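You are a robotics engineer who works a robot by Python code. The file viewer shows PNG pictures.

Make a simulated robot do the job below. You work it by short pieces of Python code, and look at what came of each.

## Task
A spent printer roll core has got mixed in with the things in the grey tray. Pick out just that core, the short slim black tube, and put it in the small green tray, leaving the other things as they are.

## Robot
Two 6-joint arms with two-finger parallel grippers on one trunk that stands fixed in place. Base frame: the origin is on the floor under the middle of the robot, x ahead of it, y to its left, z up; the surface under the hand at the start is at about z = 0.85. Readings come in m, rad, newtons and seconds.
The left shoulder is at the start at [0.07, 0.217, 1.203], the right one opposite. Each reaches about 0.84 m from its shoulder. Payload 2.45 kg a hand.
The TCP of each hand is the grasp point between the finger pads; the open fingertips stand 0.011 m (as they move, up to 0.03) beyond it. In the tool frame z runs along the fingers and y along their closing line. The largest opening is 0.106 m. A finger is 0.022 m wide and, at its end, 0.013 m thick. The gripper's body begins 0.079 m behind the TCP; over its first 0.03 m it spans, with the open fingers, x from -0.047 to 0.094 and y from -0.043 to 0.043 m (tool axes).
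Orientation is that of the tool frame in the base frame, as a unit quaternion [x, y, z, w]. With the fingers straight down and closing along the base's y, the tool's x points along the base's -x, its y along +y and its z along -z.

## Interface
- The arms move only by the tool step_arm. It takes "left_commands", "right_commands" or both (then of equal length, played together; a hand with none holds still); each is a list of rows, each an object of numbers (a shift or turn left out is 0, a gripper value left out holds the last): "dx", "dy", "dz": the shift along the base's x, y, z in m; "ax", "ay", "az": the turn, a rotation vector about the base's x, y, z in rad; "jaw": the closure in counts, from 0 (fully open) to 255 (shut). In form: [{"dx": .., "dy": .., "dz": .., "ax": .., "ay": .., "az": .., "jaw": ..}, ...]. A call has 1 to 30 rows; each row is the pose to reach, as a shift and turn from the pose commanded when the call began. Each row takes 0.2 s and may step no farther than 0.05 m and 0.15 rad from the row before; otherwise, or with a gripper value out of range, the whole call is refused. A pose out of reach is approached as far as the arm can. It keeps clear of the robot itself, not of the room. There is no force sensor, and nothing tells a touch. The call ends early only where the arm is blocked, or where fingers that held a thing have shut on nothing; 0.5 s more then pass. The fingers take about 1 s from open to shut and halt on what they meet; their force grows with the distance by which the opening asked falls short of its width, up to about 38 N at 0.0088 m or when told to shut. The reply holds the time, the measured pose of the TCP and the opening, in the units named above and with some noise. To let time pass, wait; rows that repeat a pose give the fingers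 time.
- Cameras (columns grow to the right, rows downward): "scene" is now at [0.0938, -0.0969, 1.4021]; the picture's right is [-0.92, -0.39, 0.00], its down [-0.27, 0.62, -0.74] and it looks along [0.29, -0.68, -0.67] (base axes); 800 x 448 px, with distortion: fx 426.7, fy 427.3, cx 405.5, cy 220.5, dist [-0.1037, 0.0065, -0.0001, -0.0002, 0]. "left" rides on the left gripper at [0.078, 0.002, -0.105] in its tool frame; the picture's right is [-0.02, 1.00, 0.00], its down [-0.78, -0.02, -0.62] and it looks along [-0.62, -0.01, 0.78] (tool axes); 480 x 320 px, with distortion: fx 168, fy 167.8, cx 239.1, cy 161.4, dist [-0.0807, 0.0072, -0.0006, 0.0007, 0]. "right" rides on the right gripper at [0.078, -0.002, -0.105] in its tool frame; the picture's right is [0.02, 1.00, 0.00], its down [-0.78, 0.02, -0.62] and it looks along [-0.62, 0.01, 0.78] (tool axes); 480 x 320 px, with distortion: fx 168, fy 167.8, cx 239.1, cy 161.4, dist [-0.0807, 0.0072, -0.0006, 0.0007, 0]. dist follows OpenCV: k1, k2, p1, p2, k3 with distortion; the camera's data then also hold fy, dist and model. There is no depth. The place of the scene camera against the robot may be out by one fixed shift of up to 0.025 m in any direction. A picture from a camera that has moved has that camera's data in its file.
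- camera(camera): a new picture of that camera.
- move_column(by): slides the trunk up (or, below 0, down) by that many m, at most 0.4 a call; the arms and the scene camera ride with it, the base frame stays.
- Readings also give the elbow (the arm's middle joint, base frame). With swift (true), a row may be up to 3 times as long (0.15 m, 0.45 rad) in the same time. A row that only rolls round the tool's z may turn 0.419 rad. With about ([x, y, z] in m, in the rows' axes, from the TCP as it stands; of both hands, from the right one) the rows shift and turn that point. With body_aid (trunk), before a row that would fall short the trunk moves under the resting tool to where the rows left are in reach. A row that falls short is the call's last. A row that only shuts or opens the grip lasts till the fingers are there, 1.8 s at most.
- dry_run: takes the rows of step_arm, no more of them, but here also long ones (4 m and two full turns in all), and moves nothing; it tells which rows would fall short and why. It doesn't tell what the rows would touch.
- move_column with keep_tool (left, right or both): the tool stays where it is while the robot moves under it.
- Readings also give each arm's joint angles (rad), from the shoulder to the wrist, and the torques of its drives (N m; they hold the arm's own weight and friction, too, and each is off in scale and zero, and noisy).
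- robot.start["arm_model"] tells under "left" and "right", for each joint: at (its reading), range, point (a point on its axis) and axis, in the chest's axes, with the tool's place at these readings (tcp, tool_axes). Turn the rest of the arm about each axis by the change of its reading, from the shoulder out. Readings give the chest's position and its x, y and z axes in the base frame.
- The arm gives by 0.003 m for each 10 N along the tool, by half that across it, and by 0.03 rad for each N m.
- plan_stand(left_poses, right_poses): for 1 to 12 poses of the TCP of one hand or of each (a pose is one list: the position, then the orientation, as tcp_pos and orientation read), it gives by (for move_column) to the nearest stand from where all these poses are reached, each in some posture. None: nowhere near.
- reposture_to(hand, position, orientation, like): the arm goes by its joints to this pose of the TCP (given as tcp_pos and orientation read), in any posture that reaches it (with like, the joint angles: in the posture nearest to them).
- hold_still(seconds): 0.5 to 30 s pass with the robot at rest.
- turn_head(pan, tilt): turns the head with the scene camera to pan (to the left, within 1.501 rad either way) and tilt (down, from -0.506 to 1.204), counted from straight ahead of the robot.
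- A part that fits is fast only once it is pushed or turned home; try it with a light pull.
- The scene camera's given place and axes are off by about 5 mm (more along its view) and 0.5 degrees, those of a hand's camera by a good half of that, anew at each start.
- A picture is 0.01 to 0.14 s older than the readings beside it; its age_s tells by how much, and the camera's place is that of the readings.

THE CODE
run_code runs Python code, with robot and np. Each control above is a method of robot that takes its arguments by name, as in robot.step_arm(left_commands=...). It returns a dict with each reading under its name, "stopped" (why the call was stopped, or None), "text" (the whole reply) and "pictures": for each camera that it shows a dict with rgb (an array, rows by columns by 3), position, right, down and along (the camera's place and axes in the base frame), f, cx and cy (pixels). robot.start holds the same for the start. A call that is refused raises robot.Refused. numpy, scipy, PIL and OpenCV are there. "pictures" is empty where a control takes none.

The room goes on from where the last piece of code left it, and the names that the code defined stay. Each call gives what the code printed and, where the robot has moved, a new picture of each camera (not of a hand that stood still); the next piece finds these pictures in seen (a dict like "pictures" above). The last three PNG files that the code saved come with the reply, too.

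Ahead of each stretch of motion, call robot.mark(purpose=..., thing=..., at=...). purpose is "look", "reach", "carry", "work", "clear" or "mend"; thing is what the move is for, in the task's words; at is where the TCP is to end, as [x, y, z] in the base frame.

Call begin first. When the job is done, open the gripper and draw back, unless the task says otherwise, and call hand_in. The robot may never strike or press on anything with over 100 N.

Request:
begin()

```text
The code runs in /workdir/runs/start0.
clock: 0.0
left_tcp_pos: [0.4008, 0.3362, 1.0893]
left_orientation: [0.001, 1.0, -0.001, 0.0]
left_grip_width: 0.1059
left_joint angles: [-0.035, 2.334, 0.0, 2.079, 2.253, -1.196, 0.384]
left_joint torques: [9.61, 8.27, 0.28, -4.64, 0.02, -0.1, 0.04]
left_elbow: [0.1075, 0.4316, 1.407]
right_tcp_pos: [0.3585, -0.5125, 1.2132]
right_orientation: [0.0, 1.0, -0.001, -0.001]
right_grip_width: 0.1058
right_joint angles: [0.415, 1.876, 0.0, 1.627, 1.899, -1.969, 0.058]
right_joint torques: [6.91, 16.57, 1.72, -1.99, 0.06, -0.05, -0.02]
right_elbow: [0.0596, -0.5015, 1.2955]
trunk travel left (down, up): [-0.676, 0.264]
chest position: [0.0024, -0.0014, 1.2024]
chest axes: [[1.0, 0.0002, -0.0019], [-0.0002, 1.0, 0.0006], [0.0019, -0.0006, 1.0]]
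head pan, tilt: [-1.166, 0.737]
at 0 s; pictures: scene, right, left
```

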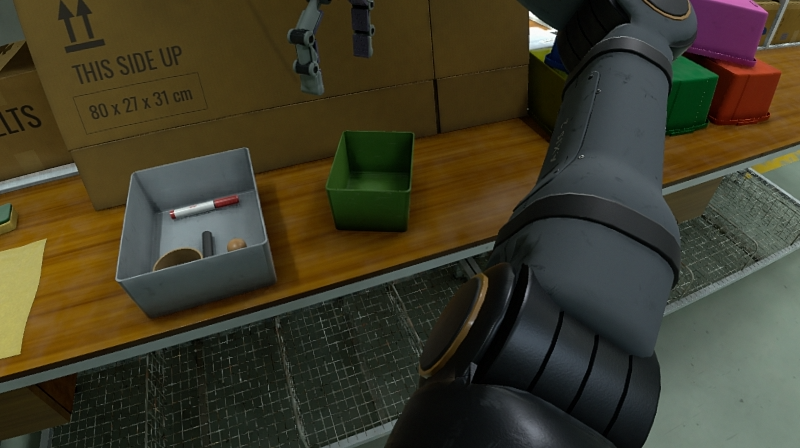

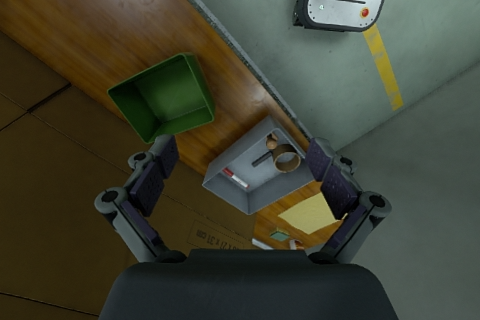

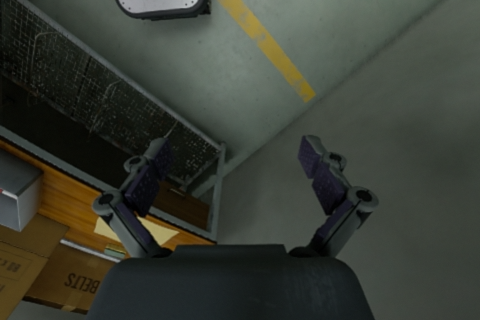

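```python
import cv2
from PIL import Image
S=robot.start
print(S.keys())
for k,p in S['pictures'].items():
    print(k,{a:(b if a!='rgb' else b.shape) for a,b in p.items()})
print(S['arm_model'])
def crop(p,box,s,name):
    im=Image.fromarray(p['rgb']).crop(box); im=im.resize((im.width*s,im.height*s),Image.BICUBIC); im.save(name)
crop(S['pictures']['scene'],(100,130,300,330),5,'a.png')
crop(S['pictures']['right'],(190,100,330,230),7,'b.png')
crop(S['pictures']['scene'],(300,110,440,250),6,'c.png')
```

```text
dict_keys(['stopped', 'text', 'clock', 'left_tcp_pos', 'left_orientation', 'left_grip_width', 'left_joint angles', 'left_joint torques', 'left_elbow', 'right_tcp_pos', 'right_orientation', 'right_grip_width', 'right_joint angles', 'right_joint torques', 'right_elbow', 'trunk travel left (down, up)', 'chest position', 'chest axes', 'head pan, tilt', 'pictures', 'arm_model'])
scene {'position': array([ 0.0938, -0.0969,  1.4021]), 'right': array([-0.9192, -0.3937,  0.0015]), 'down': array([-0.266 ,  0.6183, -0.7396]), 'along': array([ 0.2903, -0.6802, -0.6731]), 'f': 426.7, 'cx': 405.5, 'cy': 220.5, 'fy': 427.3, 'dist': array([-1.037e-01,  6.500e-03, -1.000e-04, -2.000e-04,  0.000e+00]), 'model': 'radial', 'age_s': 0.125, 'rgb': (448, 800, 3)}
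right {'position': array([ 0.28  , -0.5125,  1.3157]), 'right': array([-0.0216,  0.9998,  0.0012]), 'down': array([0.7827, 0.0162, 0.6221]), 'along': array([ 0.622 ,  0.0143, -0.7829]), 'f': 168.0, 'cx': 239.1, 'cy': 161.4, 'fy': 167.8, 'dist': array([-0.0807,  0.0072, -0.0006,  0.0007,  0.    ]), 'model': 'radial', 'age_s': 0.105, 'rgb': (320, 480, 3)}
left {'position': array([0.3254, 0.337 , 1.1949]), 'right': array([2.290e-02, 9.997e-01, 9.000e-04]), 'down': array([ 0.7839, -0.0185,  0.6206]), 'along': array([ 0.6204, -0.0135, -0.7841]), 'f': 168.0, 'cx': 239.1, 'cy': 161.4, 'fy': 167.8, 'dist': array([-0.0807,  0.0072, -0.0006,  0.0007,  0.    ]), 'model': 'radial', 'age_s': 0.098, 'rgb': (320, 480, 3)}
{'left': {'at': [-0.03438, 2.33281, 0.0, 2.07799, 2.25322, -1.1959, 0.3845], 'range': [[-1.15192, 2.96706], [-0.40143, 2.56563], [0.0, 0.0], [0.03491, 2.51327], [-2.86234, 2.86234], [-2.00713, 0.95993], [-3.00197, 3.00197]], 'point': [[0.0678, 0.1484, 0.0005], [0.0678, 0.2174, 0.0004], [0.0698, 0.282, 0.062], [0.104, 0.4328, 0.2047], [0.208, 0.4152, 0.1846], [0.3971, 0.3381, 0.1049], [0.3972, 0.338, 0.0499]], 'axis': [[0.0, -1.0, 0.0006], [0.9995, 0.0, -0.0325], [0.0, 0.0, 0.0], [-0.0235, 0.69, -0.7235], [-0.8628, 0.3516, 0.3634], [-0.3771, -0.9262, 0.0008], [-0.0024, 0.0018, 1.0]], 'slides': [False, False, False, False, False, False, False], 'tcp': [0.3976, 0.3377, -0.1121], 'tool_axes': [[-1.0, 0.0021, -0.0024], [0.0021, 1.0, -0.0018], [0.0024, -0.0018, -1.0]]}, 'right': {'at': [0.41556, 1.8764, 0.0, 1.62682, 1.89927, -1.96803, 0.0576], 'range': [[-1.15192, 2.96706], [-0.40143, 2.56563], [0.0, 0.0], [0.03491, 2.51327], [-2.86234, 2.86234], [-2.00713, 0.95993], [-3.00197, 3.00197]], 'point': [[0.0678, -0.147, 0.0007], [0.0678, -0.216, 0.0007], [0.0569, -0.3011, 0.0253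], [0.0585, -0.4997, 0.0947], [0.1513, -0.5224, 0.1437], [0.3529, -0.5106, 0.2291], [0.353, -0.5107, 0.1741]], 'axis': [[0.0, -1.0, 0.0006], [-0.9141, -0.0002, -0.4054], [0.0, 0.0, 0.0], [-0.3866, 0.3014, 0.8716], [0.9195, 0.0536, 0.3894], [0.0579, -0.9983, 0.0007], [0.0027, -0.0006, -1.0]], 'slides': [False, False, False, False, False, False, False], 'tcp': [0.3534, -0.5108, 0.0121], 'tool_axes': [[-1.0, -0.0003, -0.0027], [-0.0003, 1.0, -0.0006], [0.0027, -0.0006, -1.0]]}}
at 0 s; pictures: a.png, b.png, c.png
```

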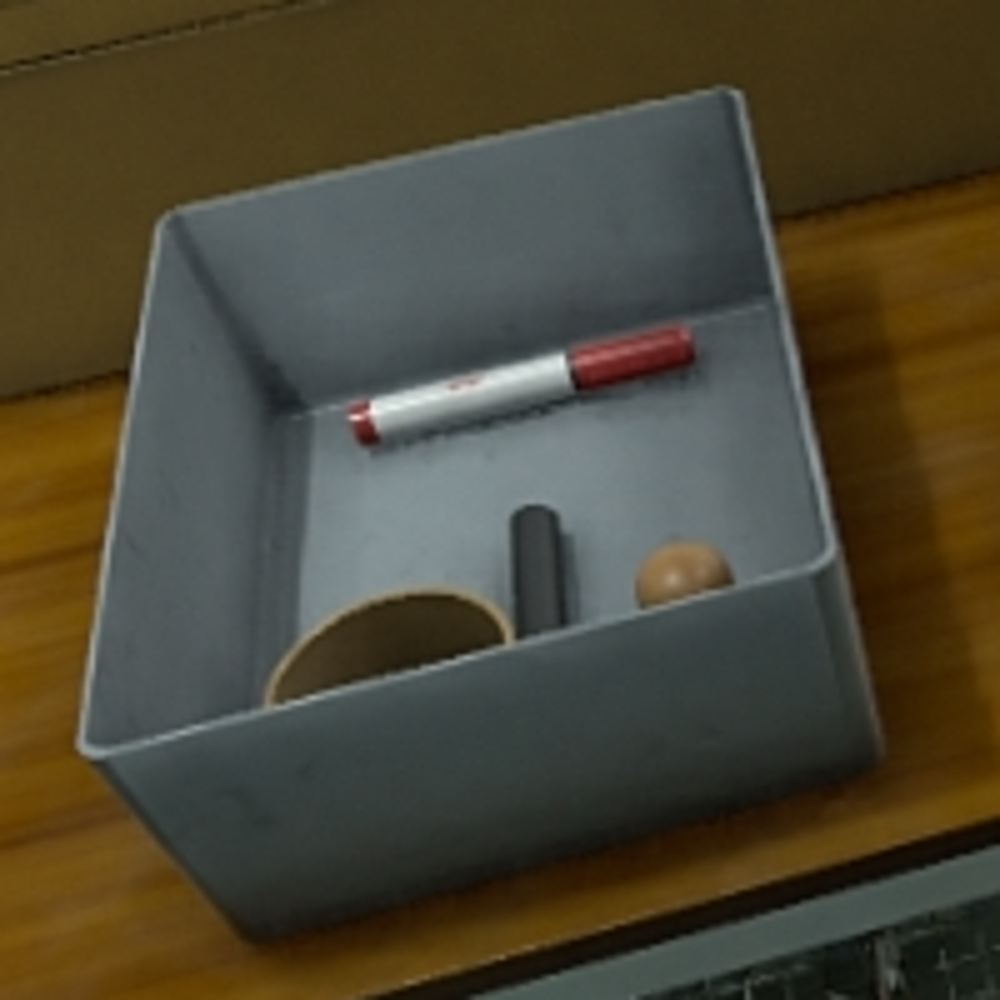

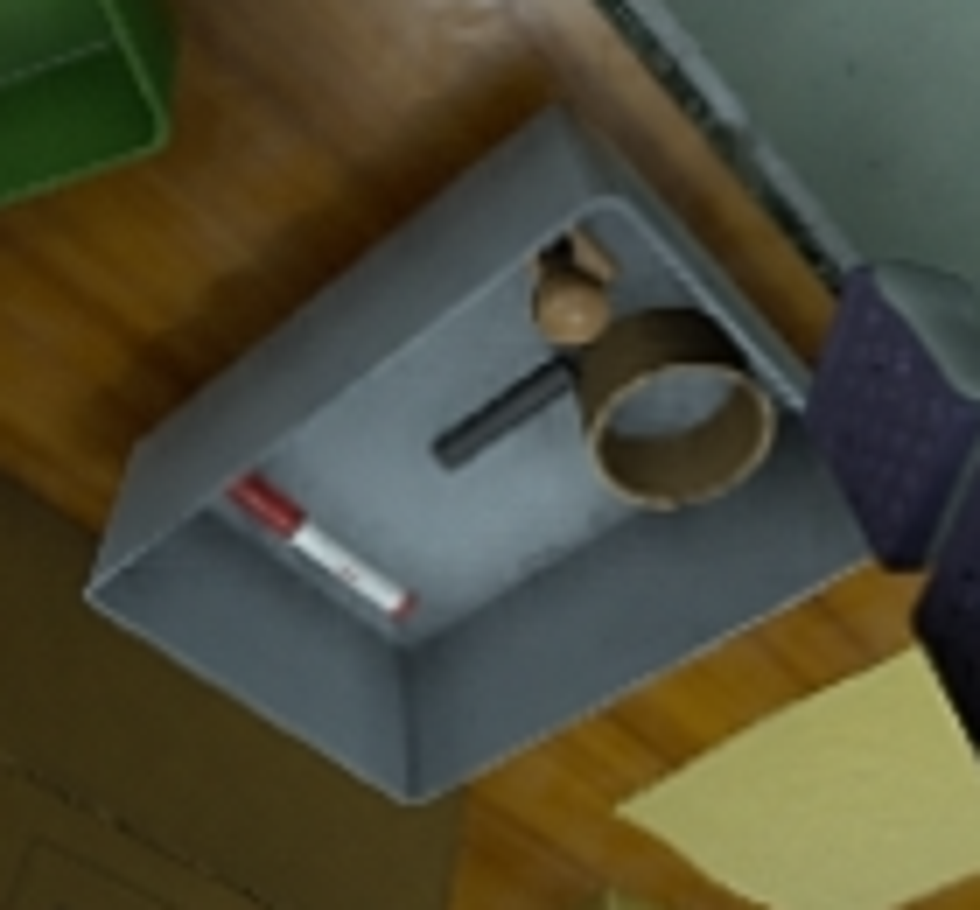

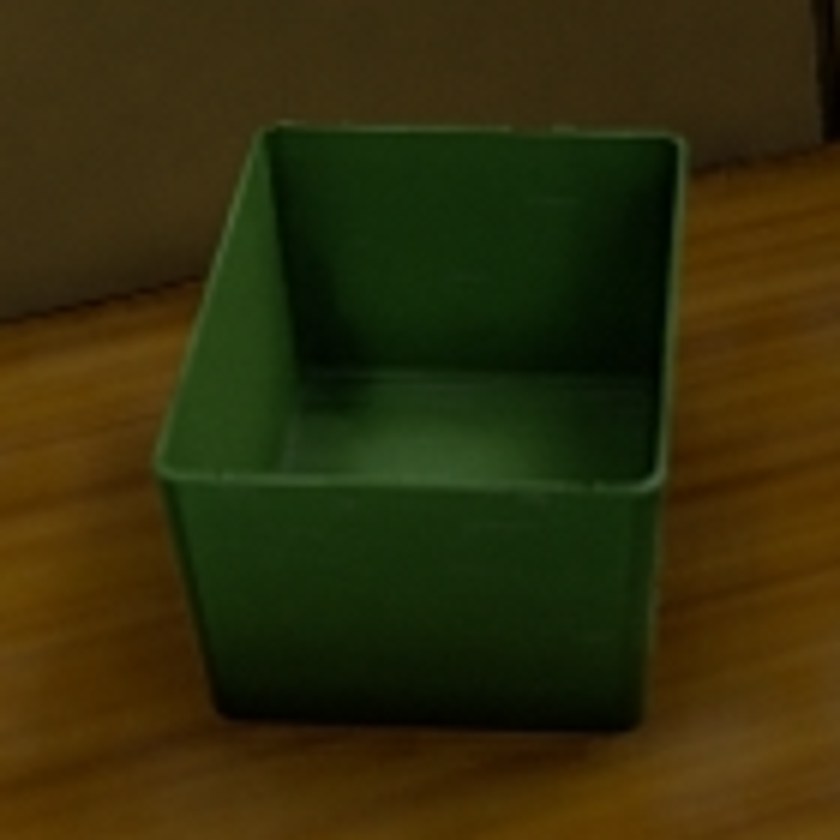

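```python
def K(p): return np.array([[p['f'],0,p['cx']],[0,p.get('fy',p['f']),p['cy']],[0,0,1.]])
def Rc(p): return np.array([p['right'],p['down'],p['along']]).T
def ray(p,uv):
    n=cv2.undistortPointsIter(np.array([[uv]],float),K(p),np.array(p['dist']),None,None,(3,100,1e-9))[0,0]
    d=Rc(p)@np.array([n[0],n[1],1.]); return np.array(p['position']),d/np.linalg.norm(d)
def onz(p,uv,z):
    o,d=ray(p,uv); return o+d*(z-o[2])/d[2]
def tri(*obs):
    A=np.zeros((3,3));b=np.zeros(3);rs=[]
    for p,uv in obs:
        o,d=ray(p,uv);M=np.eye(3)-np.outer(d,d);A+=M;b+=M@o;rs.append((o,M))
    x=np.linalg.solve(A,b); return x,[round(float(np.linalg.norm(M@(x-o))),4) for o,M in rs]
def proj(p,X):
    X=np.atleast_2d(np.array(X,float)); c=(X-p['position'])@Rc(p)
    return cv2.projectPoints(c,np.zeros(3),np.zeros(3),K(p),np.array(p['dist']))[0][:,0]
np.set_printoptions(precision=4,suppress=True)
sc=S['pictures']['scene'];r0=S['pictures']['right']
A=lambda x,y:(100+x/5-.5,130+y/5-.5)
B=lambda x,y:(190+x/7-.5,100+y/7-.5)
C=lambda x,y:(300+x/6-.5,110+y/6-.5)
pts={'rim FL':(A(165,215),B(410,803)),'rim FR':(A(738,90),B(88,597)),'rim NR':(A(835,562),B(612,198)),
'bot NR':(A(882,760),B(555,105)),'floor FL':(A(290,415),B(410,650)),'marker cap':(A(693,345),B(235,485)),'marker tail':(A(352,422),B(412,610)),'tube far':(A(535,520),B(442,455)),'knob':(A(685,585),B(572,310))}
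for k,(a,b) in pts.items(): print(k,*tri((sc,a),(r0,b)))
for z in (0.85,):
    print(onz(sc,A(882,760),z),onz(r0,B(555,105),z),onz(sc,A(245,940),z))
crop(r0,(90,40,230,160),7,'a.png')
```

```text
rim FL [ 0.8076 -0.4681  0.958 ] [0.0021, 0.0021]
rim FR [ 0.6531 -0.6174  0.9596] [0.0026, 0.0026]
rim NR [ 0.4575 -0.4202  0.9596] [0.0024, 0.0024]
bot NR [ 0.4676 -0.4237  0.8592] [0.0018, 0.0018]
floor FL [ 0.7867 -0.4658  0.869 ] [0.0037, 0.0037]
marker cap [ 0.6578 -0.56    0.8749] [0.0049, 0.0049]
marker tail [ 0.7477 -0.4671  0.8765] [0.0023, 0.0023]
tube far [ 0.6449 -0.4578  0.8707] [0.001, 0.001]
knob [ 0.5252 -0.4188  0.9234] [0.0022, 0.0022]
[ 0.4718 -0.4293  0.85  ] [ 0.4733 -0.4212  0.85  ] [ 0.618  -0.2818  0.85  ]
at 0 s; pictures: a.png
```

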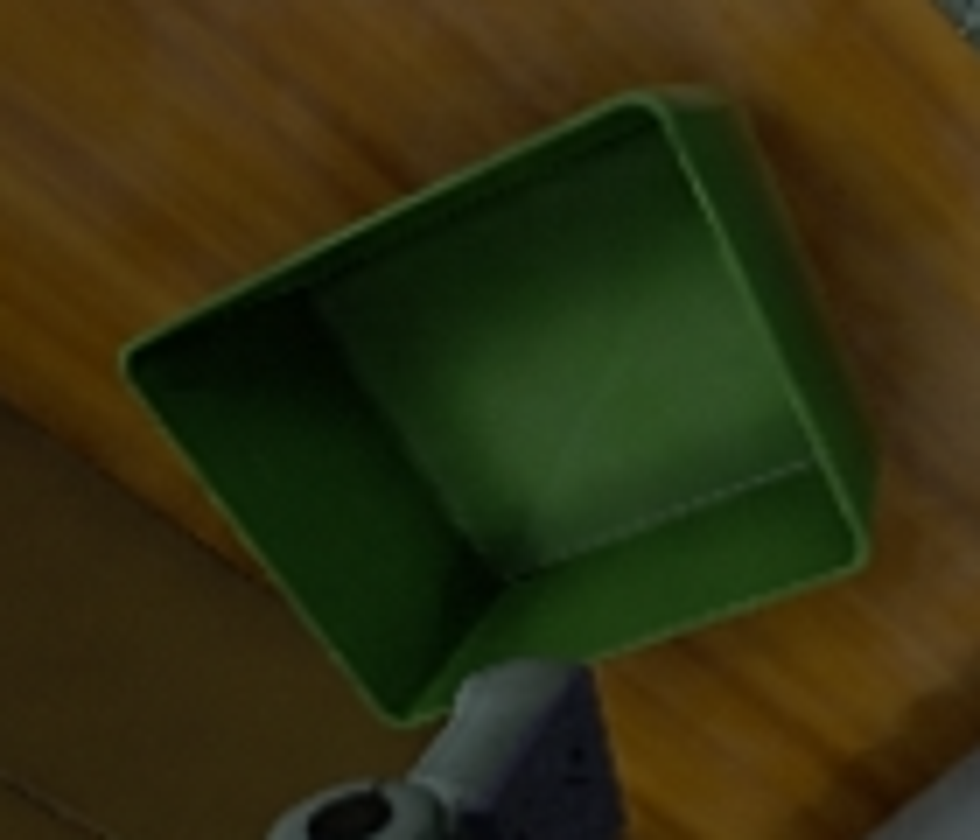

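```python
D=lambda x,y:(90+x/7-.5,40+y/7-.5)
pts={'g FL':(C(265,125),D(398,725)),'g FR':(C(685,135),D(120,360)),'g NR':(C(662,490),D(648,92)),'g NL':(C(157,472),D(868,562)),'g floor FL':(C(305,370),D(505,580))}
for k,(a,b) in pts.items(): print(k,*tri((sc,a),(r0,b)))
print('tube',onz(r0,B(442,455),0.868),onz(r0,B(572,372),0.868),onz(sc,A(535,520),.868),onz(sc,A(540,630),.868))
print('ring',tri((sc,A(390,680)),(r0,B(682,433))))
for z in (0.9,0.92,0.93,0.94):
    print(z,[onz(r0,B(*q),z)[:2] for q in [(590,440),(772,420),(690,365),(670,503)]], [onz(sc,A(*q),z)[:2] for q in [(268,700),(330,612),(420,588),(510,635)]])
print('carton bottom',onz(sc,(96,210),.855),onz(sc,(438,133),.855),onz(sc,(527,117),.855))
print('NL rim',onz(sc,A(82,755),.959))
Image.fromarray(r0['rgb']).resize((1440,960),Image.BICUBIC).save('a.png')
Image.fromarray(sc['rgb']).resize((1600,896),Image.BICUBIC).save('b.png')
```

```text
g FL [ 0.5077 -0.7447  0.9588] [0.0008, 0.0008]
g FR [ 0.376  -0.7964  0.9568] [0.0011, 0.0011]
g NR [ 0.3091 -0.618   0.9556] [0.0006, 0.0006]
g NL [ 0.443  -0.5674  0.9576] [0.001, 0.001]
g floor FL [ 0.4946 -0.7345  0.8674] [0.0001, 0.0001]
tube [ 0.6484 -0.4572  0.868 ] [ 0.5968 -0.3999  0.868 ] [ 0.6463 -0.4594  0.868 ] [ 0.6053 -0.4171  0.868 ]
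ring (array([ 0.5993, -0.3564,  0.9077]), [0.0013, 0.0013])
0.9 [array([ 0.6119, -0.3943]), array([ 0.5987, -0.313 ]), array([ 0.5693, -0.3568]), array([ 0.6496, -0.35  ])] [array([ 0.6369, -0.3366]), array([ 0.6477, -0.3745]), array([ 0.6269, -0.3958]), array([ 0.5825, -0.3921])]
0.92 [array([ 0.5959, -0.4   ]), array([ 0.5833, -0.3226]), array([ 0.5554, -0.3643]), array([ 0.6319, -0.3578])] [array([ 0.6152, -0.327 ]), array([ 0.6256, -0.3634]), array([ 0.6057, -0.3839]), array([ 0.563 , -0.3803])]
0.93 [array([ 0.5879, -0.4029]), array([ 0.5757, -0.3274]), array([ 0.5484, -0.3681]), array([ 0.623 , -0.3618])] [array([ 0.6044, -0.3223]), array([ 0.6146, -0.3579]), array([ 0.5951, -0.378 ]), array([ 0.5533, -0.3744])]
0.94 [array([ 0.58  , -0.4057]), array([ 0.568 , -0.3322]), array([ 0.5414, -0.3718]), array([ 0.6141, -0.3657])] [array([ 0.5936, -0.3175]), array([ 0.6036, -0.3523]), array([ 0.5844, -0.372 ]), array([ 0.5435, -0.3685])]
carton bottom [ 0.9338 -0.4251  0.855 ] [ 0.3824 -0.9768  0.855 ] [ 0.1941 -1.1514  0.855 ]
NL rim [ 0.608 -0.27   0.959]
at 0 s; pictures: a.png, b.png
```

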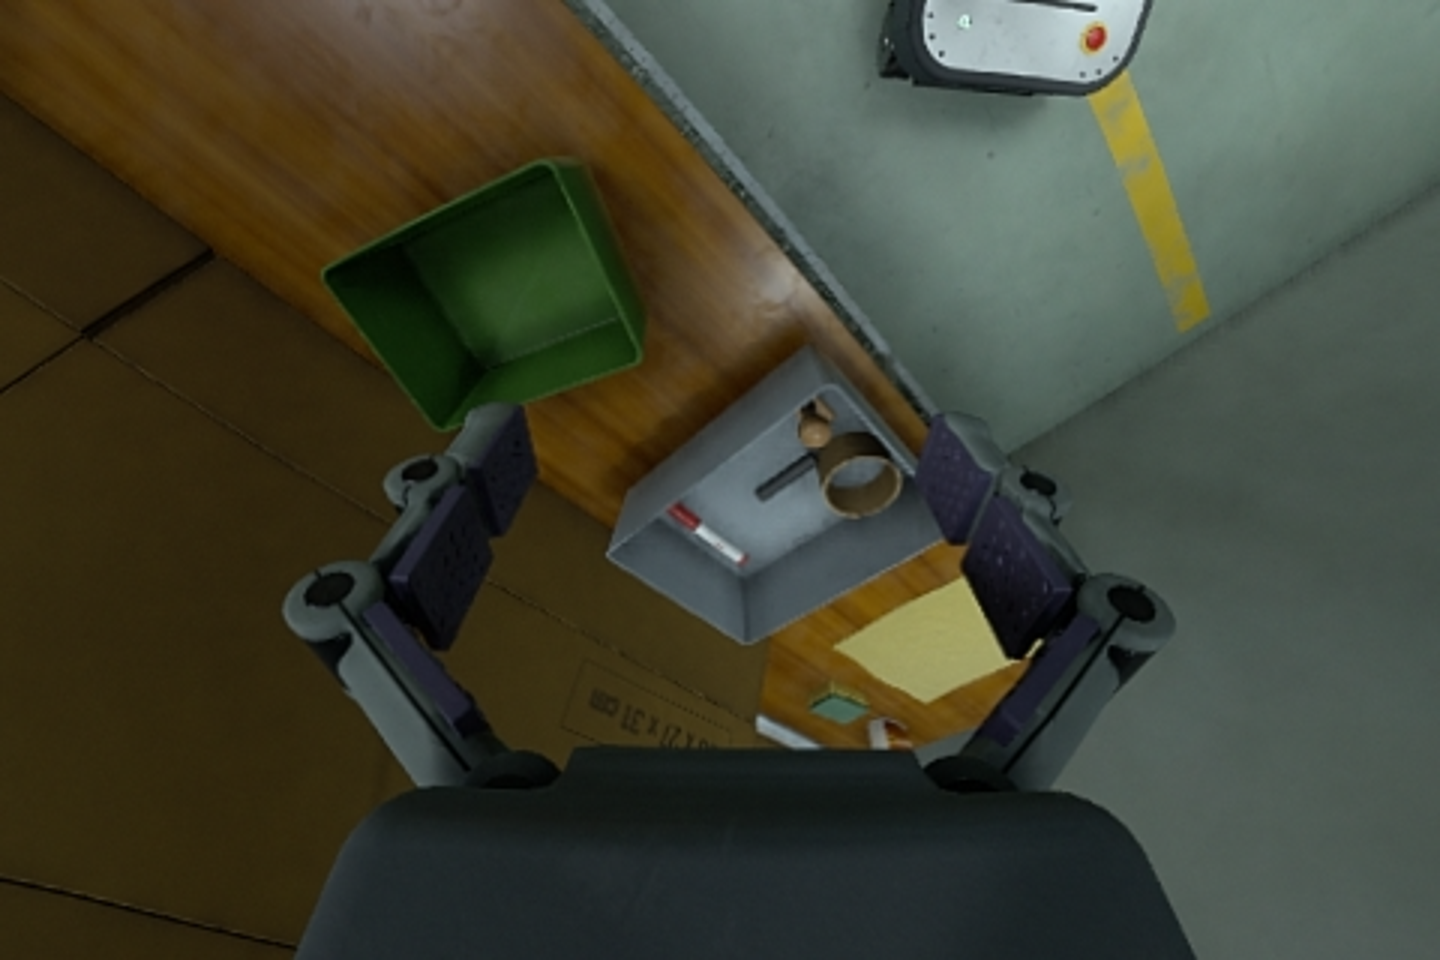

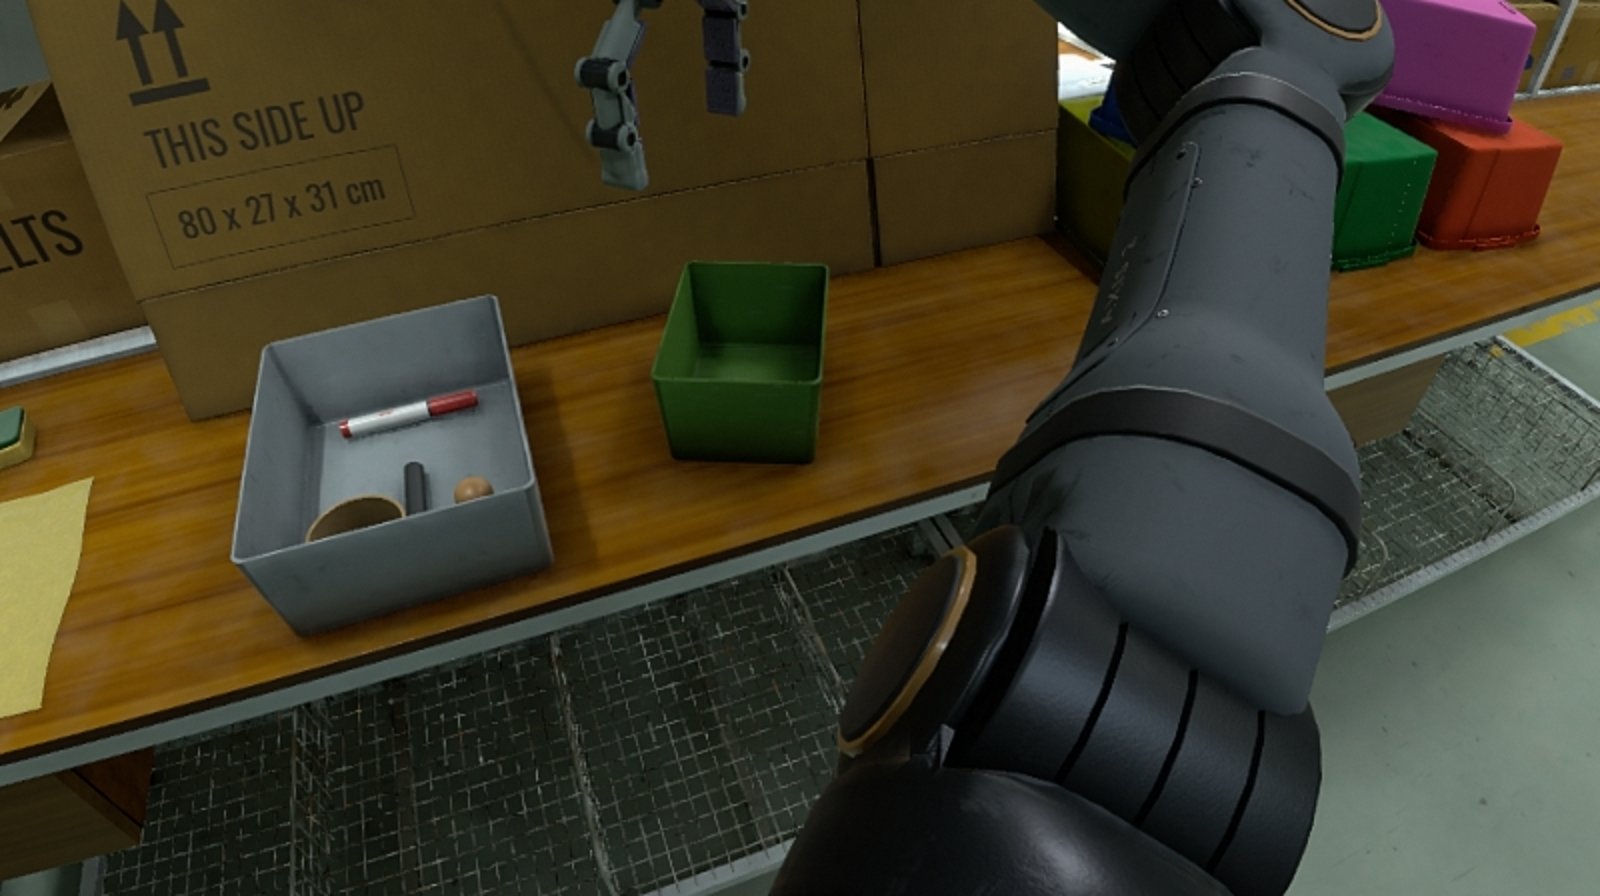

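```python
from scipy.spatial.transform import Rotation as R, Slerp
R0=R.from_quat([0,1,0,0])
def ori(yaw,lean=0):  # lean>0: fingertips point away from the robot
    return R.from_euler('z',yaw,degrees=True)*R.from_euler('y',-lean,degrees=True)*R0
def row(p0,r0_,p,r,jaw=None):
    d=np.array(p)-np.array(p0); a=(r*r0_.inv()).as_rotvec()
    o=dict(dx=float(d[0]),dy=float(d[1]),dz=float(d[2]),ax=float(a[0]),ay=float(a[1]),az=float(a[2]))
    if jaw is not None:o['jaw']=int(round(jaw))
    return o
cp=np.array(S['right_tcp_pos']);cr=R.from_quat(S['right_orientation'])
for lean in (0,8):
    poses=[([0.625,-0.435,1.02],ori(-47,lean)),([0.63,-0.44,0.89],ori(-47,lean)),([0.63,-0.44,1.03],ori(-47,lean)),([0.415,-0.70,1.03],ori(-69,lean)),([0.415,-0.70,0.895],ori(-69,lean))]
    print(robot.dry_run(right_commands=[row(cp,cr,p,r) for p,r in poses])['text'])
    print(robot.plan_stand(right_poses=[list(p)+list(map(float,r.as_quat())) for p,r in poses])['text'])
```

```text
right hand would fall short: row 1, 2, 3, 4 (row 1: joint 2 at its end (1 is at the shoulder); short by 0.094 m and 0.227 rad; another posture of the arm reaches the last pose; with body_aid the robot looks for a place from which the rows are in reach)
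by: None
right hand would fall short: row 1, 2, 3, 4 (row 1: joint 2 at its end (1 is at the shoulder); short by 0.084 m and 0.209 rad; another posture of the arm reaches the last pose; with body_aid the robot looks for a place from which the rows are in reach)
by: 0.0
at 0 s; pictures: scene
```

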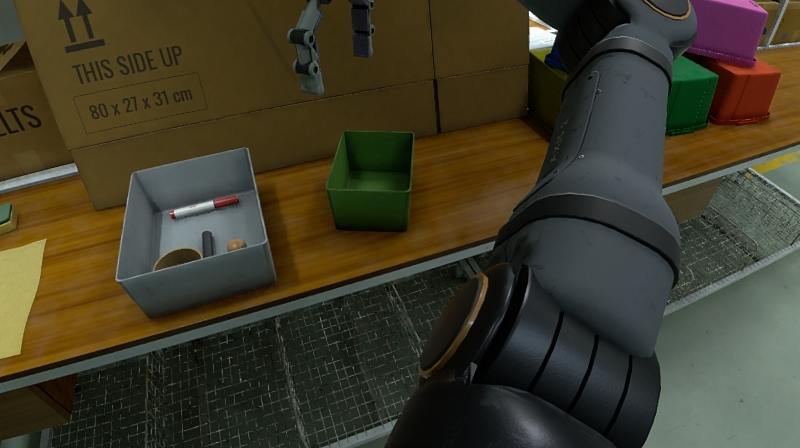

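```python
from scipy.optimize import least_squares
M=S['arm_model']['right']
q_at=np.array(M['at']);rng=np.array(M['range']);PT=np.array(M['point']);AX=np.array(M['axis'])
act=[0,1,3,4,5,6]
CP=np.array(S['chest position']);CA=np.array(S['chest axes']).T
def rot(a,t):
    a=a/np.linalg.norm(a);Kk=np.array([[0,-a[2],a[1]],[a[2],0,-a[0]],[-a[1],a[0],0]]);return np.eye(3)+np.sin(t)*Kk+(1-np.cos(t))*Kk@Kk
def fk(q,dz=0,full=False):
    Rm=np.eye(3);t=np.zeros(3);P=[]
    for i in range(7):
        P.append(CP+[0,0,dz]+CA@(Rm@PT[i]+t))
        if i==2:continue
        r=rot(AX[i],q[i]-q_at[i]);t=t+Rm@(PT[i]-r@PT[i]);Rm=Rm@r
    p=CP+[0,0,dz]+CA@(Rm@np.array(M['tcp'])+t);Ro=CA@Rm@np.array(M['tool_axes']).T
    return (p,Ro,np.array(P)) if full else (p,Ro)
def ik(p,r,q0,dz=0):
    Rt=r.as_matrix()
    def f(x):
        q=np.zeros(7);q[act]=x;a,b=fk(q,dz);return np.r_[a-p,0.3*R.from_matrix(b@Rt.T).as_rotvec()]
    x0=np.clip(np.array(q0)[act],rng[act,0]+1e-4,rng[act,1]-1e-4)
    s=least_squares(f,x0,bounds=(rng[act,0],rng[act,1]),max_nfev=80);q=np.zeros(7);q[act]=s.x;return q,np.linalg.norm(s.fun)
def allik(p,r,dz=0,n=30):
    out=[];g=np.random.default_rng(0)
    for i in range(n):
        q,e=ik(np.array(p),r,g.uniform(rng[:,0],rng[:,1]),dz)
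        if e<1e-4 and not any(np.abs(q-o).max()<0.02 for o in out):out.append(q)
    return out
print(fk(S['right_joint angles'],full=True))
for name,p,r,dz in [('start',cp,cr,0),('grasp0',[0.63,-0.44,0.89],ori(-47,0),0),('grasp0 low',[0.63,-0.44,0.89],ori(-47,0),-0.1),('grasp8',[0.63,-0.44,0.89],ori(-47,8),0),('hover8',[0.617,-0.427,1.02],ori(-47,8),0),('green hov',[0.41,-0.68,1.03],ori(-69,8),0),('green',[0.415,-0.70,0.895],ori(-69,8),0)]:
    print(name)
    for q in allik(p,r,dz): print('  ',q,fk(q,dz,True)[2][3])
```

```text
(array([ 0.3558, -0.5121,  1.2132]), array([[-1.    , -0.0003, -0.0008],
       [-0.0003,  1.    , -0.    ],
       [ 0.0008, -0.    , -1.    ]]), array([[ 0.0702, -0.1484,  1.2029],
       [ 0.0702, -0.2174,  1.2028],
       [ 0.0594, -0.3025,  1.2274],
       [ 0.0613, -0.5012,  1.2966],
       [ 0.1542, -0.5239,  1.3453],
       [ 0.356 , -0.512 ,  1.4302],
       [ 0.3559, -0.5121,  1.3752]]))
start
   [ 0.3857  1.904   0.      1.6183  1.9197 -1.9426  0.0475] [ 0.0611 -0.4986  1.3042]
grasp0
   [ 1.067   0.3935  0.      0.5969  0.1876 -1.6945  0.4951] [ 0.3252 -0.3314  1.0961]
grasp0 low
   [ 1.1828  0.407   0.      0.7038  0.1595 -1.9114  0.4944] [ 0.3344 -0.3352  1.0268]
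grasp8
   [ 0.8868  0.396   0.      0.9049  0.1783 -1.7047  0.5571] [ 0.3017 -0.3321  1.0523]
hover8
green hov
   [ 0.4136  1.3583  0.      1.1914  1.1156 -1.7802  0.7884] [ 0.1226 -0.5082  1.1573]
   [-0.1596  1.7833  0.      1.1914  1.7219 -1.4068  0.8453] [ 0.1094 -0.5082  1.2601]
green
   [-0.8689  1.9759  0.      1.0085 -0.8602  0.922  -2.4882] [ 0.1789 -0.4908  1.256 ]
   [ 0.3266  1.1652  0.      1.0081  0.9716 -1.535   0.689 ] [ 0.1359 -0.4908  1.1011]
at 0 s; pictures: none, as the robot has not moved
```

```python
qg=np.array([1.0,0.4,0,0.7,0.18,-1.7,0.5])
for dz in (0,0.04,0.08):
  for lean in (0,5,10,15,20):
    out=[];q=qg
    for p,yaw in [([0.63,-0.44,1.03],-47),([0.63,-0.44,0.885],-47),([0.52,-0.57,1.03],-58),([0.415,-0.70,1.02],-69),([0.415,-0.70,0.89],-69)]:
        q,e=ik(np.array(p),ori(yaw,lean),qg,dz);out.append('%s q2 %.2f el %.2f w %.2f'%('ok' if e<2e-4 else 'XX',q[1],q[3],q[5]))
    print(dz,lean,' | '.join(out))
```

```text
0 0 ok q2 0.40 el 0.68 w -1.97 | ok q2 0.39 el 0.58 w -1.68 | XX q2 0.76 el 0.87 w -2.01 | ok q2 1.09 el 0.80 w -1.94 | ok q2 1.04 el 0.72 w -1.66
0 5 ok q2 0.41 el 0.87 w -1.98 | ok q2 0.39 el 0.80 w -1.70 | XX q2 0.83 el 1.13 w -2.01 | ok q2 1.18 el 0.97 w -1.88 | ok q2 1.11 el 0.91 w -1.59
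0 10 ok q2 0.41 el 1.02 w -1.97 | ok q2 0.39 el 0.95 w -1.69 | XX q2 0.85 el 1.25 w -2.01 | ok q2 1.29 el 1.11 w -1.76 | ok q2 1.19 el 1.06 w -1.48
0 15 ok q2 0.41 el 1.14 w -1.95 | ok q2 0.39 el 1.08 w -1.66 | ok q2 0.88 el 1.35 w -1.96 | ok q2 1.50 el 1.24 w -1.54 | ok q2 1.28 el 1.18 w -1.36
0 20 ok q2 0.41 el 1.25 w -1.92 | ok q2 0.39 el 1.18 w -1.62 | ok q2 0.92 el 1.45 w -1.91 | XX q2 1.57 el 1.28 w -1.44 | ok q2 1.41 el 1.28 w -1.19
0.04 0 ok q2 0.41 el 0.70 w -1.91 | ok q2 0.38 el 0.42 w -1.54 | ok q2 0.79 el 1.01 w -2.01 | ok q2 1.10 el 0.81 w -1.86 | ok q2 0.99 el 0.62 w -1.57
0.04 5 ok q2 0.41 el 0.89 w -1.92 | ok q2 0.38 el 0.71 w -1.59 | ok q2 0.82 el 1.14 w -1.97 | ok q2 1.19 el 0.98 w -1.78 | ok q2 1.05 el 0.83 w -1.51
0.04 10 ok q2 0.41 el 1.03 w -1.91 | ok q2 0.38 el 0.88 w -1.58 | ok q2 0.86 el 1.26 w -1.92 | ok q2 1.30 el 1.12 w -1.65 | ok q2 1.11 el 0.99 w -1.42
0.04 15 ok q2 0.41 el 1.15 w -1.88 | ok q2 0.38 el 1.01 w -1.56 | ok q2 0.89 el 1.36 w -1.87 | ok q2 1.57 el 1.24 w -1.37 | ok q2 1.17 el 1.11 w -1.32
0.04 20 ok q2 0.41 el 1.26 w -1.85 | ok q2 0.37 el 1.11 w -1.52 | ok q2 0.92 el 1.46 w -1.81 | XX q2 1.57 el 1.28 w -1.33 | ok q2 1.24 el 1.22 w -1.22
0.08 0 ok q2 0.41 el 0.69 w -1.84 | XX q2 0.36 el 0.19 w -1.36 | ok q2 0.79 el 1.00 w -1.92 | ok q2 1.09 el 0.79 w -1.77 | ok q2 0.93 el 0.42 w -1.44
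0.08 5 ok q2 0.41 el 0.88 w -1.84 | ok q2 0.36 el 0.55 w -1.45 | ok q2 0.82 el 1.13 w -1.88 | ok q2 1.17 el 0.97 w -1.69 | ok q2 0.98 el 0.72 w -1.42
0.08 10 ok q2 0.41 el 1.02 w -1.83 | ok q2 0.36 el 0.76 w -1.46 | ok q2 0.85 el 1.25 w -1.84 | ok q2 1.27 el 1.11 w -1.56 | ok q2 1.03 el 0.89 w -1.36
0.08 15 ok q2 0.41 el 1.14 w -1.80 | ok q2 0.36 el 0.91 w -1.45 | ok q2 0.88 el 1.35 w -1.78 | ok q2 1.42 el 1.22 w -1.38 | ok q2 1.07 el 1.03 w -1.27
0.08 20 ok q2 0.40 el 1.24 w -1.77 | ok q2 0.35 el 1.02 w -1.41 | ok q2 0.91 el 1.44 w -1.72 | XX q2 1.57 el 1.29 w -1.21 | ok q2 1.11 el 1.13 w -1.19
at 0 s; pictures: none, as the robot has not moved
```

```python
hov=np.array([0.632,-0.442,1.02]);rh=ori(-47,4)
qh,e=ik(hov,rh,qg);print(qh,e)
qs=np.array(S['right_joint angles'])
for s in np.linspace(0,1,11):
    p,Rm,P=fk(qs+(qh-qs)*s,0,True)
    print(round(s,1),p,'z axis',Rm[:,2],'carton gap tcp %.3f wrist %.3f'%((1.359-(p[0]-p[1]))/1.414,(1.359-(P[5][0]-P[5][1]))/1.414),'elbow',P[3])
```

```text
[ 1.1724  0.4073  0.      0.8194  0.1339 -1.9545  0.5012] 1.5211545144538022e-14
0.0 [ 0.3558 -0.5121  1.2132] z axis [-0.0008 -0.     -1.    ] carton gap tcp 0.347 wrist 0.347 elbow [ 0.0613 -0.5012  1.2966]
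0.1 [ 0.3762 -0.5476  1.199 ] z axis [ 0.0976  0.0032 -0.9952] carton gap tcp 0.308 wrist 0.322 elbow [ 0.0742 -0.5112  1.2582]
0.2 [ 0.3977 -0.5767  1.1788] z axis [ 0.17    0.0072 -0.9854] carton gap tcp 0.272 wrist 0.297 elbow [ 0.0934 -0.5149  1.2216]
0.3 [ 0.4215 -0.5974  1.1535] z axis [ 0.2165  0.0128 -0.9762] carton gap tcp 0.241 wrist 0.272 elbow [ 0.118  -0.5122  1.1884]
0.4 [ 0.448  -0.6078  1.1248] z axis [ 0.2388  0.0204 -0.9709] carton gap tcp 0.214 wrist 0.248 elbow [ 0.1471 -0.5032  1.1599]
0.5 [ 0.4775 -0.6068  1.0952] z axis [ 0.2393  0.0292 -0.9705] carton gap tcp 0.194 wrist 0.226 elbow [ 0.1793 -0.4879  1.1371]
0.6 [ 0.5093 -0.5939  1.0675] z axis [ 0.2209  0.0365 -0.9746] carton gap tcp 0.181 wrist 0.209 elbow [ 0.2132 -0.4669  1.1208]
0.7 [ 0.5423 -0.5695  1.0441] z axis [ 0.1873  0.038  -0.9816] carton gap tcp 0.175 wrist 0.198 elbow [ 0.2472 -0.4405  1.1115]
0.8 [ 0.5749 -0.5348  1.0274] z axis [ 0.143   0.0278 -0.9893] carton gap tcp 0.176 wrist 0.194 elbow [ 0.2796 -0.4093  1.1092]
0.9 [ 0.6053 -0.4916  1.0191] z axis [ 0.094  -0.0001 -0.9956] carton gap tcp 0.185 wrist 0.200 elbow [ 0.3089 -0.3739  1.1136]
1.0 [ 0.632 -0.442  1.02 ] z axis [ 0.0476 -0.051  -0.9976] carton gap tcp 0.202 wrist 0.217 elbow [ 0.3336 -0.3352  1.1241]
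at 0 s; pictures: none, as the robot has not moved
```

```python
robot.mark(purpose="reach",thing="printer roll core (short slim black tube)",at=[float(x) for x in hov])
res=robot.reposture_to(hand="right",position=[float(x) for x in hov],orientation=[float(x) for x in rh.as_quat()],like=[float(x) for x in qh])
print(res['text'])
```

```text
clock: 3.8
left_tcp_pos: [0.4012, 0.3362, 1.0893]
left_orientation: [0.001, 1.0, -0.001, 0.0]
left_grip_width: 0.1059
left_joint angles: [-0.028, 2.332, 0.0, 2.08, 2.253, -1.199, 0.387]
left_joint torques: [8.93, 8.68, 0.23, -4.35, 0.04, -0.07, 0.04]
left_elbow: [0.1037, 0.4309, 1.4084]
right_tcp_pos: [0.6322, -0.442, 1.0192]
right_orientation: [0.398, 0.917, -0.015, 0.032]
right_grip_width: 0.1058
right_joint angles: [1.159, 0.414, 0.0, 0.85, 0.145, -1.97, 0.504]
right_joint torques: [18.74, 4.65, 1.39, 7.56, 0.11, 0.01, -0.02]
right_elbow: [0.3304, -0.3353, 1.1209]
trunk travel left (down, up): [-0.676, 0.264]
chest position: [0.0035, 0.0009, 1.2019]
chest axes: [[1.0, 0.0, -0.0031], [0.0, 1.0, 0.0001], [0.0031, -0.0001, 1.0]]
head pan, tilt: [-1.166, 0.737]
at 4 s; pictures: scene, right
```

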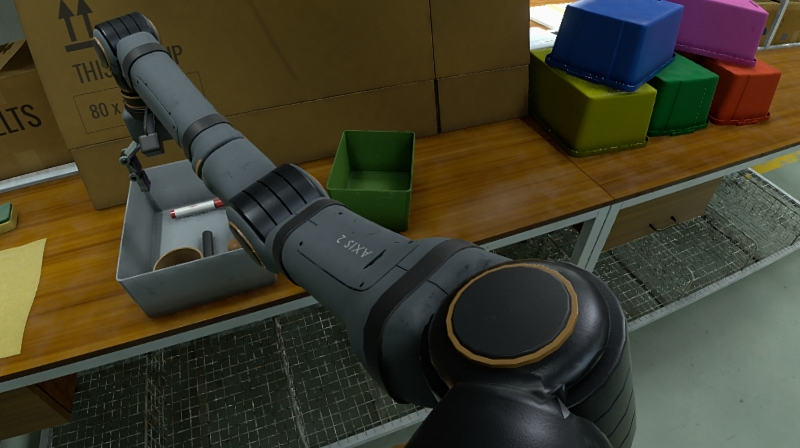

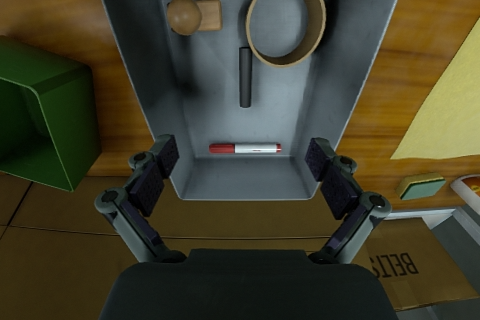

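```python
r1=seen['right'];s1=seen['scene']
print({a:b for a,b in r1.items() if a!='rgb'})
crop(r1,(190,10,310,130),8,'a.png')
crop(r1,(140,110,340,220),6,'b.png')
crop(S['pictures']['right'],(240,135,290,180),18,'c.png')
```

```text
{'position': array([ 0.5716, -0.3804,  1.1193]), 'right': array([ 0.7165,  0.6975, -0.0024]), 'down': array([ 0.5159, -0.5276,  0.6748]), 'along': array([ 0.4695, -0.4848, -0.738 ]), 'f': 168.0, 'cx': 239.1, 'cy': 161.4, 'fy': 167.8, 'dist': array([-0.0807,  0.0072, -0.0006,  0.0007,  0.    ]), 'model': 'radial', 'age_s': 0.101}
at 4 s; pictures: a.png, b.png, c.png
```

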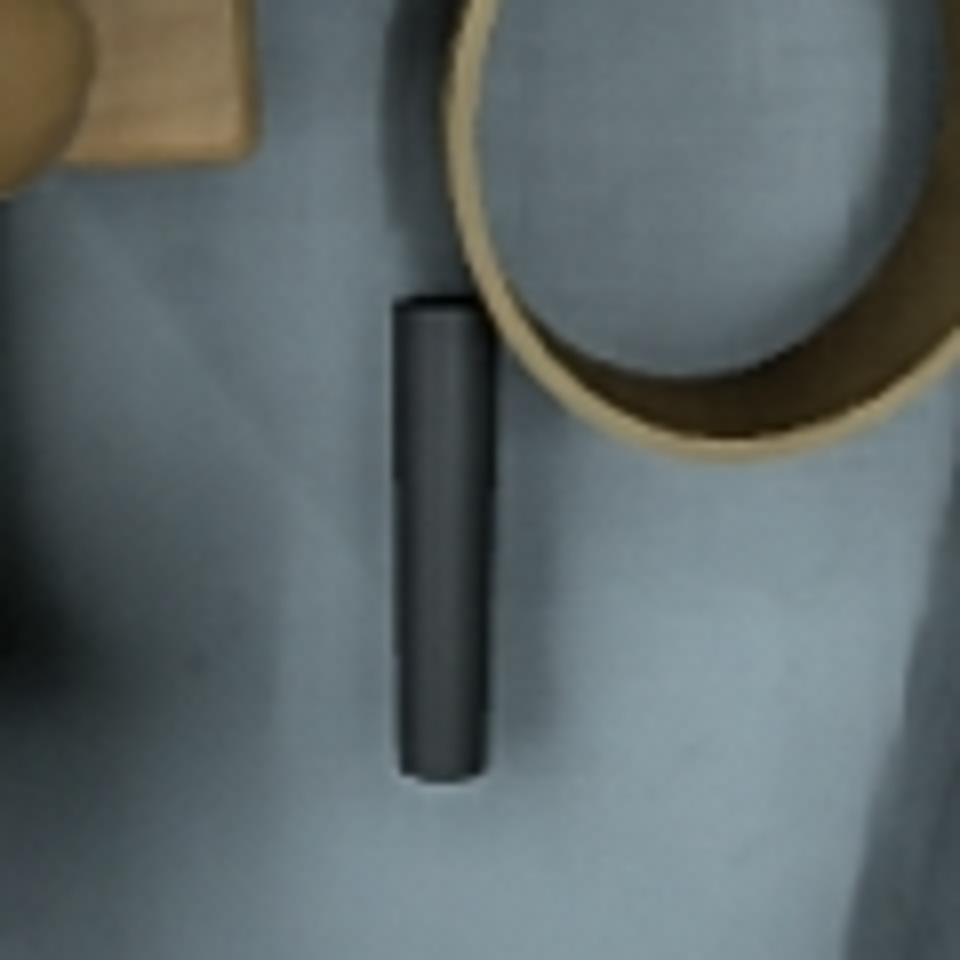

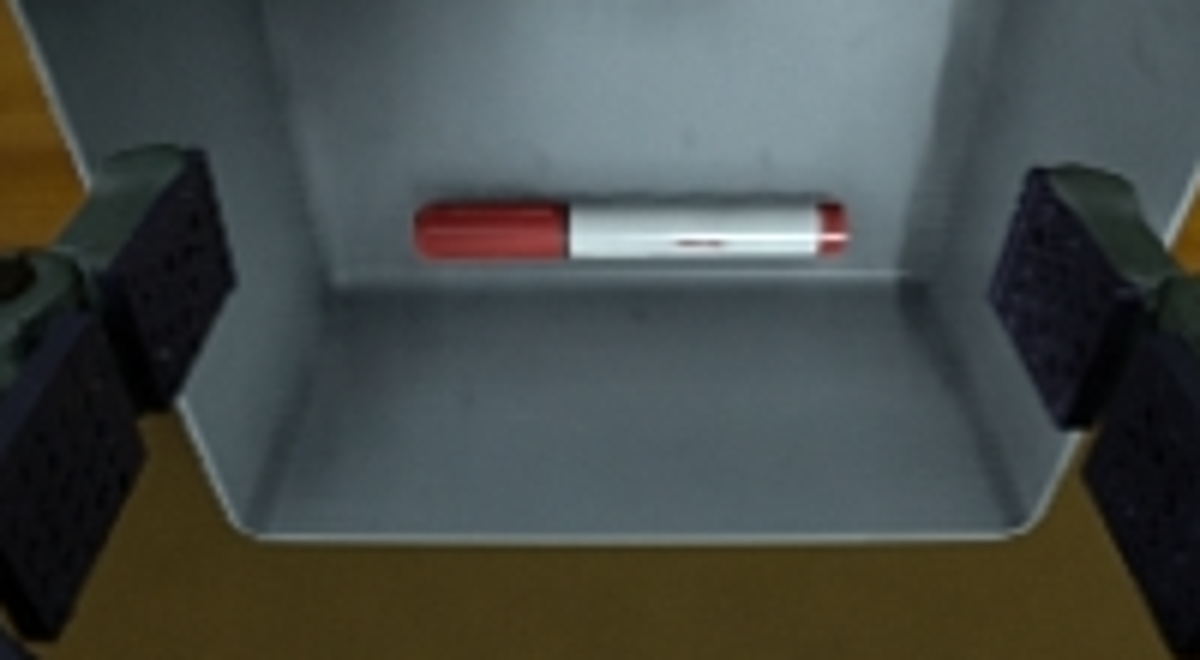

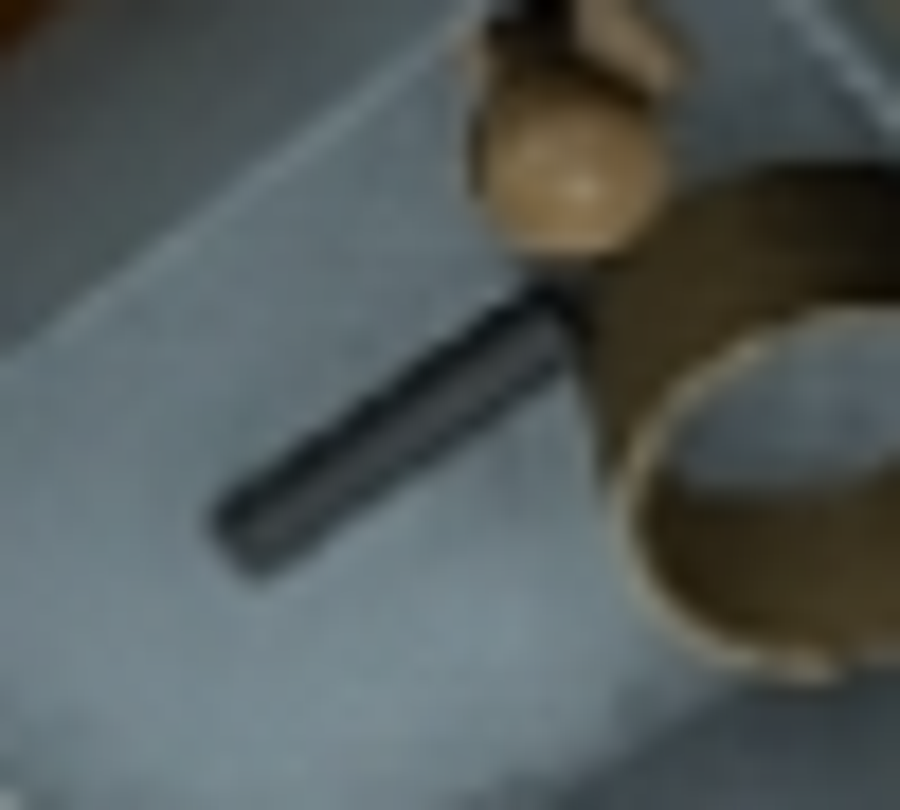

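```python
E=lambda x,y:(190+x/8-.5,10+y/8-.5)
F=lambda x,y:(140+x/6-.5,110+y/6-.5)
G=lambda x,y:(240+x/18-.5,135+y/18-.5)
print('tube far',tri((r1,E(444,772)),(r0,G(230,548))),tri((r1,E(444,772)),(r0,G(230,548)),(sc,A(535,522))))
print('tube near',tri((r1,E(447,302)),(r0,G(570,305))))
print('marker cap',tri((r1,F(413,230)),(r0,B(235,485))),'tail',tri((r1,F(850,228)),(r0,B(412,610))),'mid',tri((r1,F(569,232)),(r0,B(299,531))),tri((r1,F(569,232)),(r0,B(299,531)),(sc,A(570,371))))
print('rim FL',tri((r1,F(1022,537)),(r0,B(410,803))),'FR',tri((r1,F(250,534)),(r0,B(88,597))))
print('floor FL',tri((r1,F(915,282)),(r0,B(410,650))))
for z in (0.86,0.865,0.87):
    a=onz(r1,E(444,772),z);b=onz(r1,E(447,302),z)
    print(z,a,b,(a+b)/2,np.linalg.norm(a-b),np.degrees(np.arctan2(*(a-b)[[1,0]])),'dia',np.linalg.norm(onz(r1,E(394,520),z)-onz(r1,E(495,520),z)))
print('ring top',[onz(r1,E(*q),0.908) for q in [(445,120),(490,320),(600,430),(730,465),(870,425)]])
print('ring bottom in',onz(r1,E(680,378),0.86),'top in',onz(r1,E(725,437),0.908))
# fingertips in the tool frame
tp=np.array(res['right_tcp_pos']);tr=R.from_quat(res['right_orientation'])
for uv,y in [(F(203,150),-.053),(F(236,283),-.053),(F(1033,168),.053),(F(990,298),.053)]:
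    o,d=ray(r1,uv);o=tr.inv().apply(o-tp);d=tr.inv().apply(d);print(o+d*(y-o[1])/d[1])
```

```text
tube far (array([ 0.6591, -0.4574,  0.858 ]), [0.0003, 0.0003]) (array([ 0.655 , -0.4589,  0.8622]), [0.0039, 0.0013, 0.0049])
tube near (array([ 0.6   , -0.3984,  0.857 ]), [0.0005, 0.0005])
marker cap (array([ 0.6647, -0.559 ,  0.8727]), [0.0012, 0.0012]) tail (array([ 0.7666, -0.4655,  0.8629]), [0.0008, 0.0008]) mid (array([ 0.7018, -0.528 ,  0.8673]), [0.0001, 0.0001]) (array([ 0.6993, -0.5295,  0.8675]), [0.0029, 0.0023, 0.005])
rim FL (array([ 0.8227, -0.4668,  0.9528]), [0.002, 0.002]) FR (array([ 0.6656, -0.62  ,  0.9527]), [0.001, 0.001])
floor FL (array([ 0.8029, -0.4645,  0.8607]), [0.0008, 0.0008])
0.86 [ 0.6586 -0.457   0.86  ] [ 0.5999 -0.3986  0.86  ] [ 0.6292 -0.4278  0.86  ] 0.08286034904683899 -44.86083122286096 dia 0.018183979080804043
0.865 [ 0.6569 -0.4555  0.865 ] [ 0.5993 -0.3982  0.865 ] [ 0.6281 -0.4269  0.865 ] 0.08126257910764041 -44.860831222860966 dia 0.017833343155605322
0.87 [ 0.6553 -0.4541  0.87  ] [ 0.5988 -0.3979  0.87  ] [ 0.627 -0.426  0.87 ] 0.07966480916844171 -44.860831222860995 dia 0.017482707230406676
ring top [array([ 0.5798, -0.3809,  0.908 ]), array([ 0.6003, -0.3927,  0.908 ]), array([ 0.6215, -0.3912,  0.908 ]), array([ 0.6382, -0.381 ,  0.908 ]), array([ 0.6479, -0.3634,  0.908 ])]
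ring bottom in [ 0.6362 -0.3786  0.86  ] top in [ 0.6347 -0.3792  0.908 ]
[ 0.0134 -0.053   0.0099]
[-0.0086 -0.053   0.01  ]
[0.0177 0.053  0.0016]
[-0.0029  0.053   0.0018]
at 4 s; pictures: none, as the robot has not moved
```

```python
cmd_p=hov.copy();cmd_r=rh;cmd_j=0
def ease(s): return s*s*(3-2*s)
def line_rows(p,r,n,jaw=None,jn=None):
    sl=Slerp([0,1],R.concatenate([cmd_r,r]));rows=[]
    for i in range(1,n+1):
        s=ease(i/n);j=None if jaw is None else cmd_j+(jaw-cmd_j)*min(1,i/(jn or n))
        rows.append(row(cmd_p,cmd_r,cmd_p+(np.array(p)-cmd_p)*s,sl(s),j))
    return rows
def brief(res):
    print(res['stopped'],{k:res[k] for k in res if k.startswith('right_') or k in('clock','chest position')})
U=np.array([0.709,-0.705,0]);V=np.array([0.705,0.709,0])
tc=np.array([0.628,-0.427,0])
rg=ori(-45,4)
pre=tc+0.005*U-0.002*V+[0,0,0.935]
rows=line_rows(pre,rg,7,jaw=150,jn=4)
d=robot.dry_run(right_commands=rows)['text'];print(d)
if 'short' not in d:
    robot.mark(purpose="reach",thing="printer roll core (short slim black tube)",at=[float(x) for x in pre])
    res=robot.step_arm(right_commands=rows);brief(res)
    cmd_p=pre.copy();cmd_r=rg;cmd_j=150
```

```text
every row is in reach
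None {'clock': 5.8, 'right_tcp_pos': [0.6301, -0.4318, 0.9349], 'right_orientation': [0.382, 0.924, -0.014, 0.031], 'right_grip_width': 0.044, 'right_joint angles': [0.983, 0.401, 0.0, 0.892, 0.195, -1.843, 0.51], 'right_joint torques': [18.11, 4.94, 1.48, 7.03, -0.03, 0.1, -0.04], 'right_elbow': [0.3116, -0.3342, 1.0749], 'chest position': [0.0035, 0.0011, 1.2019]}
at 6 s; pictures: scene, right
```

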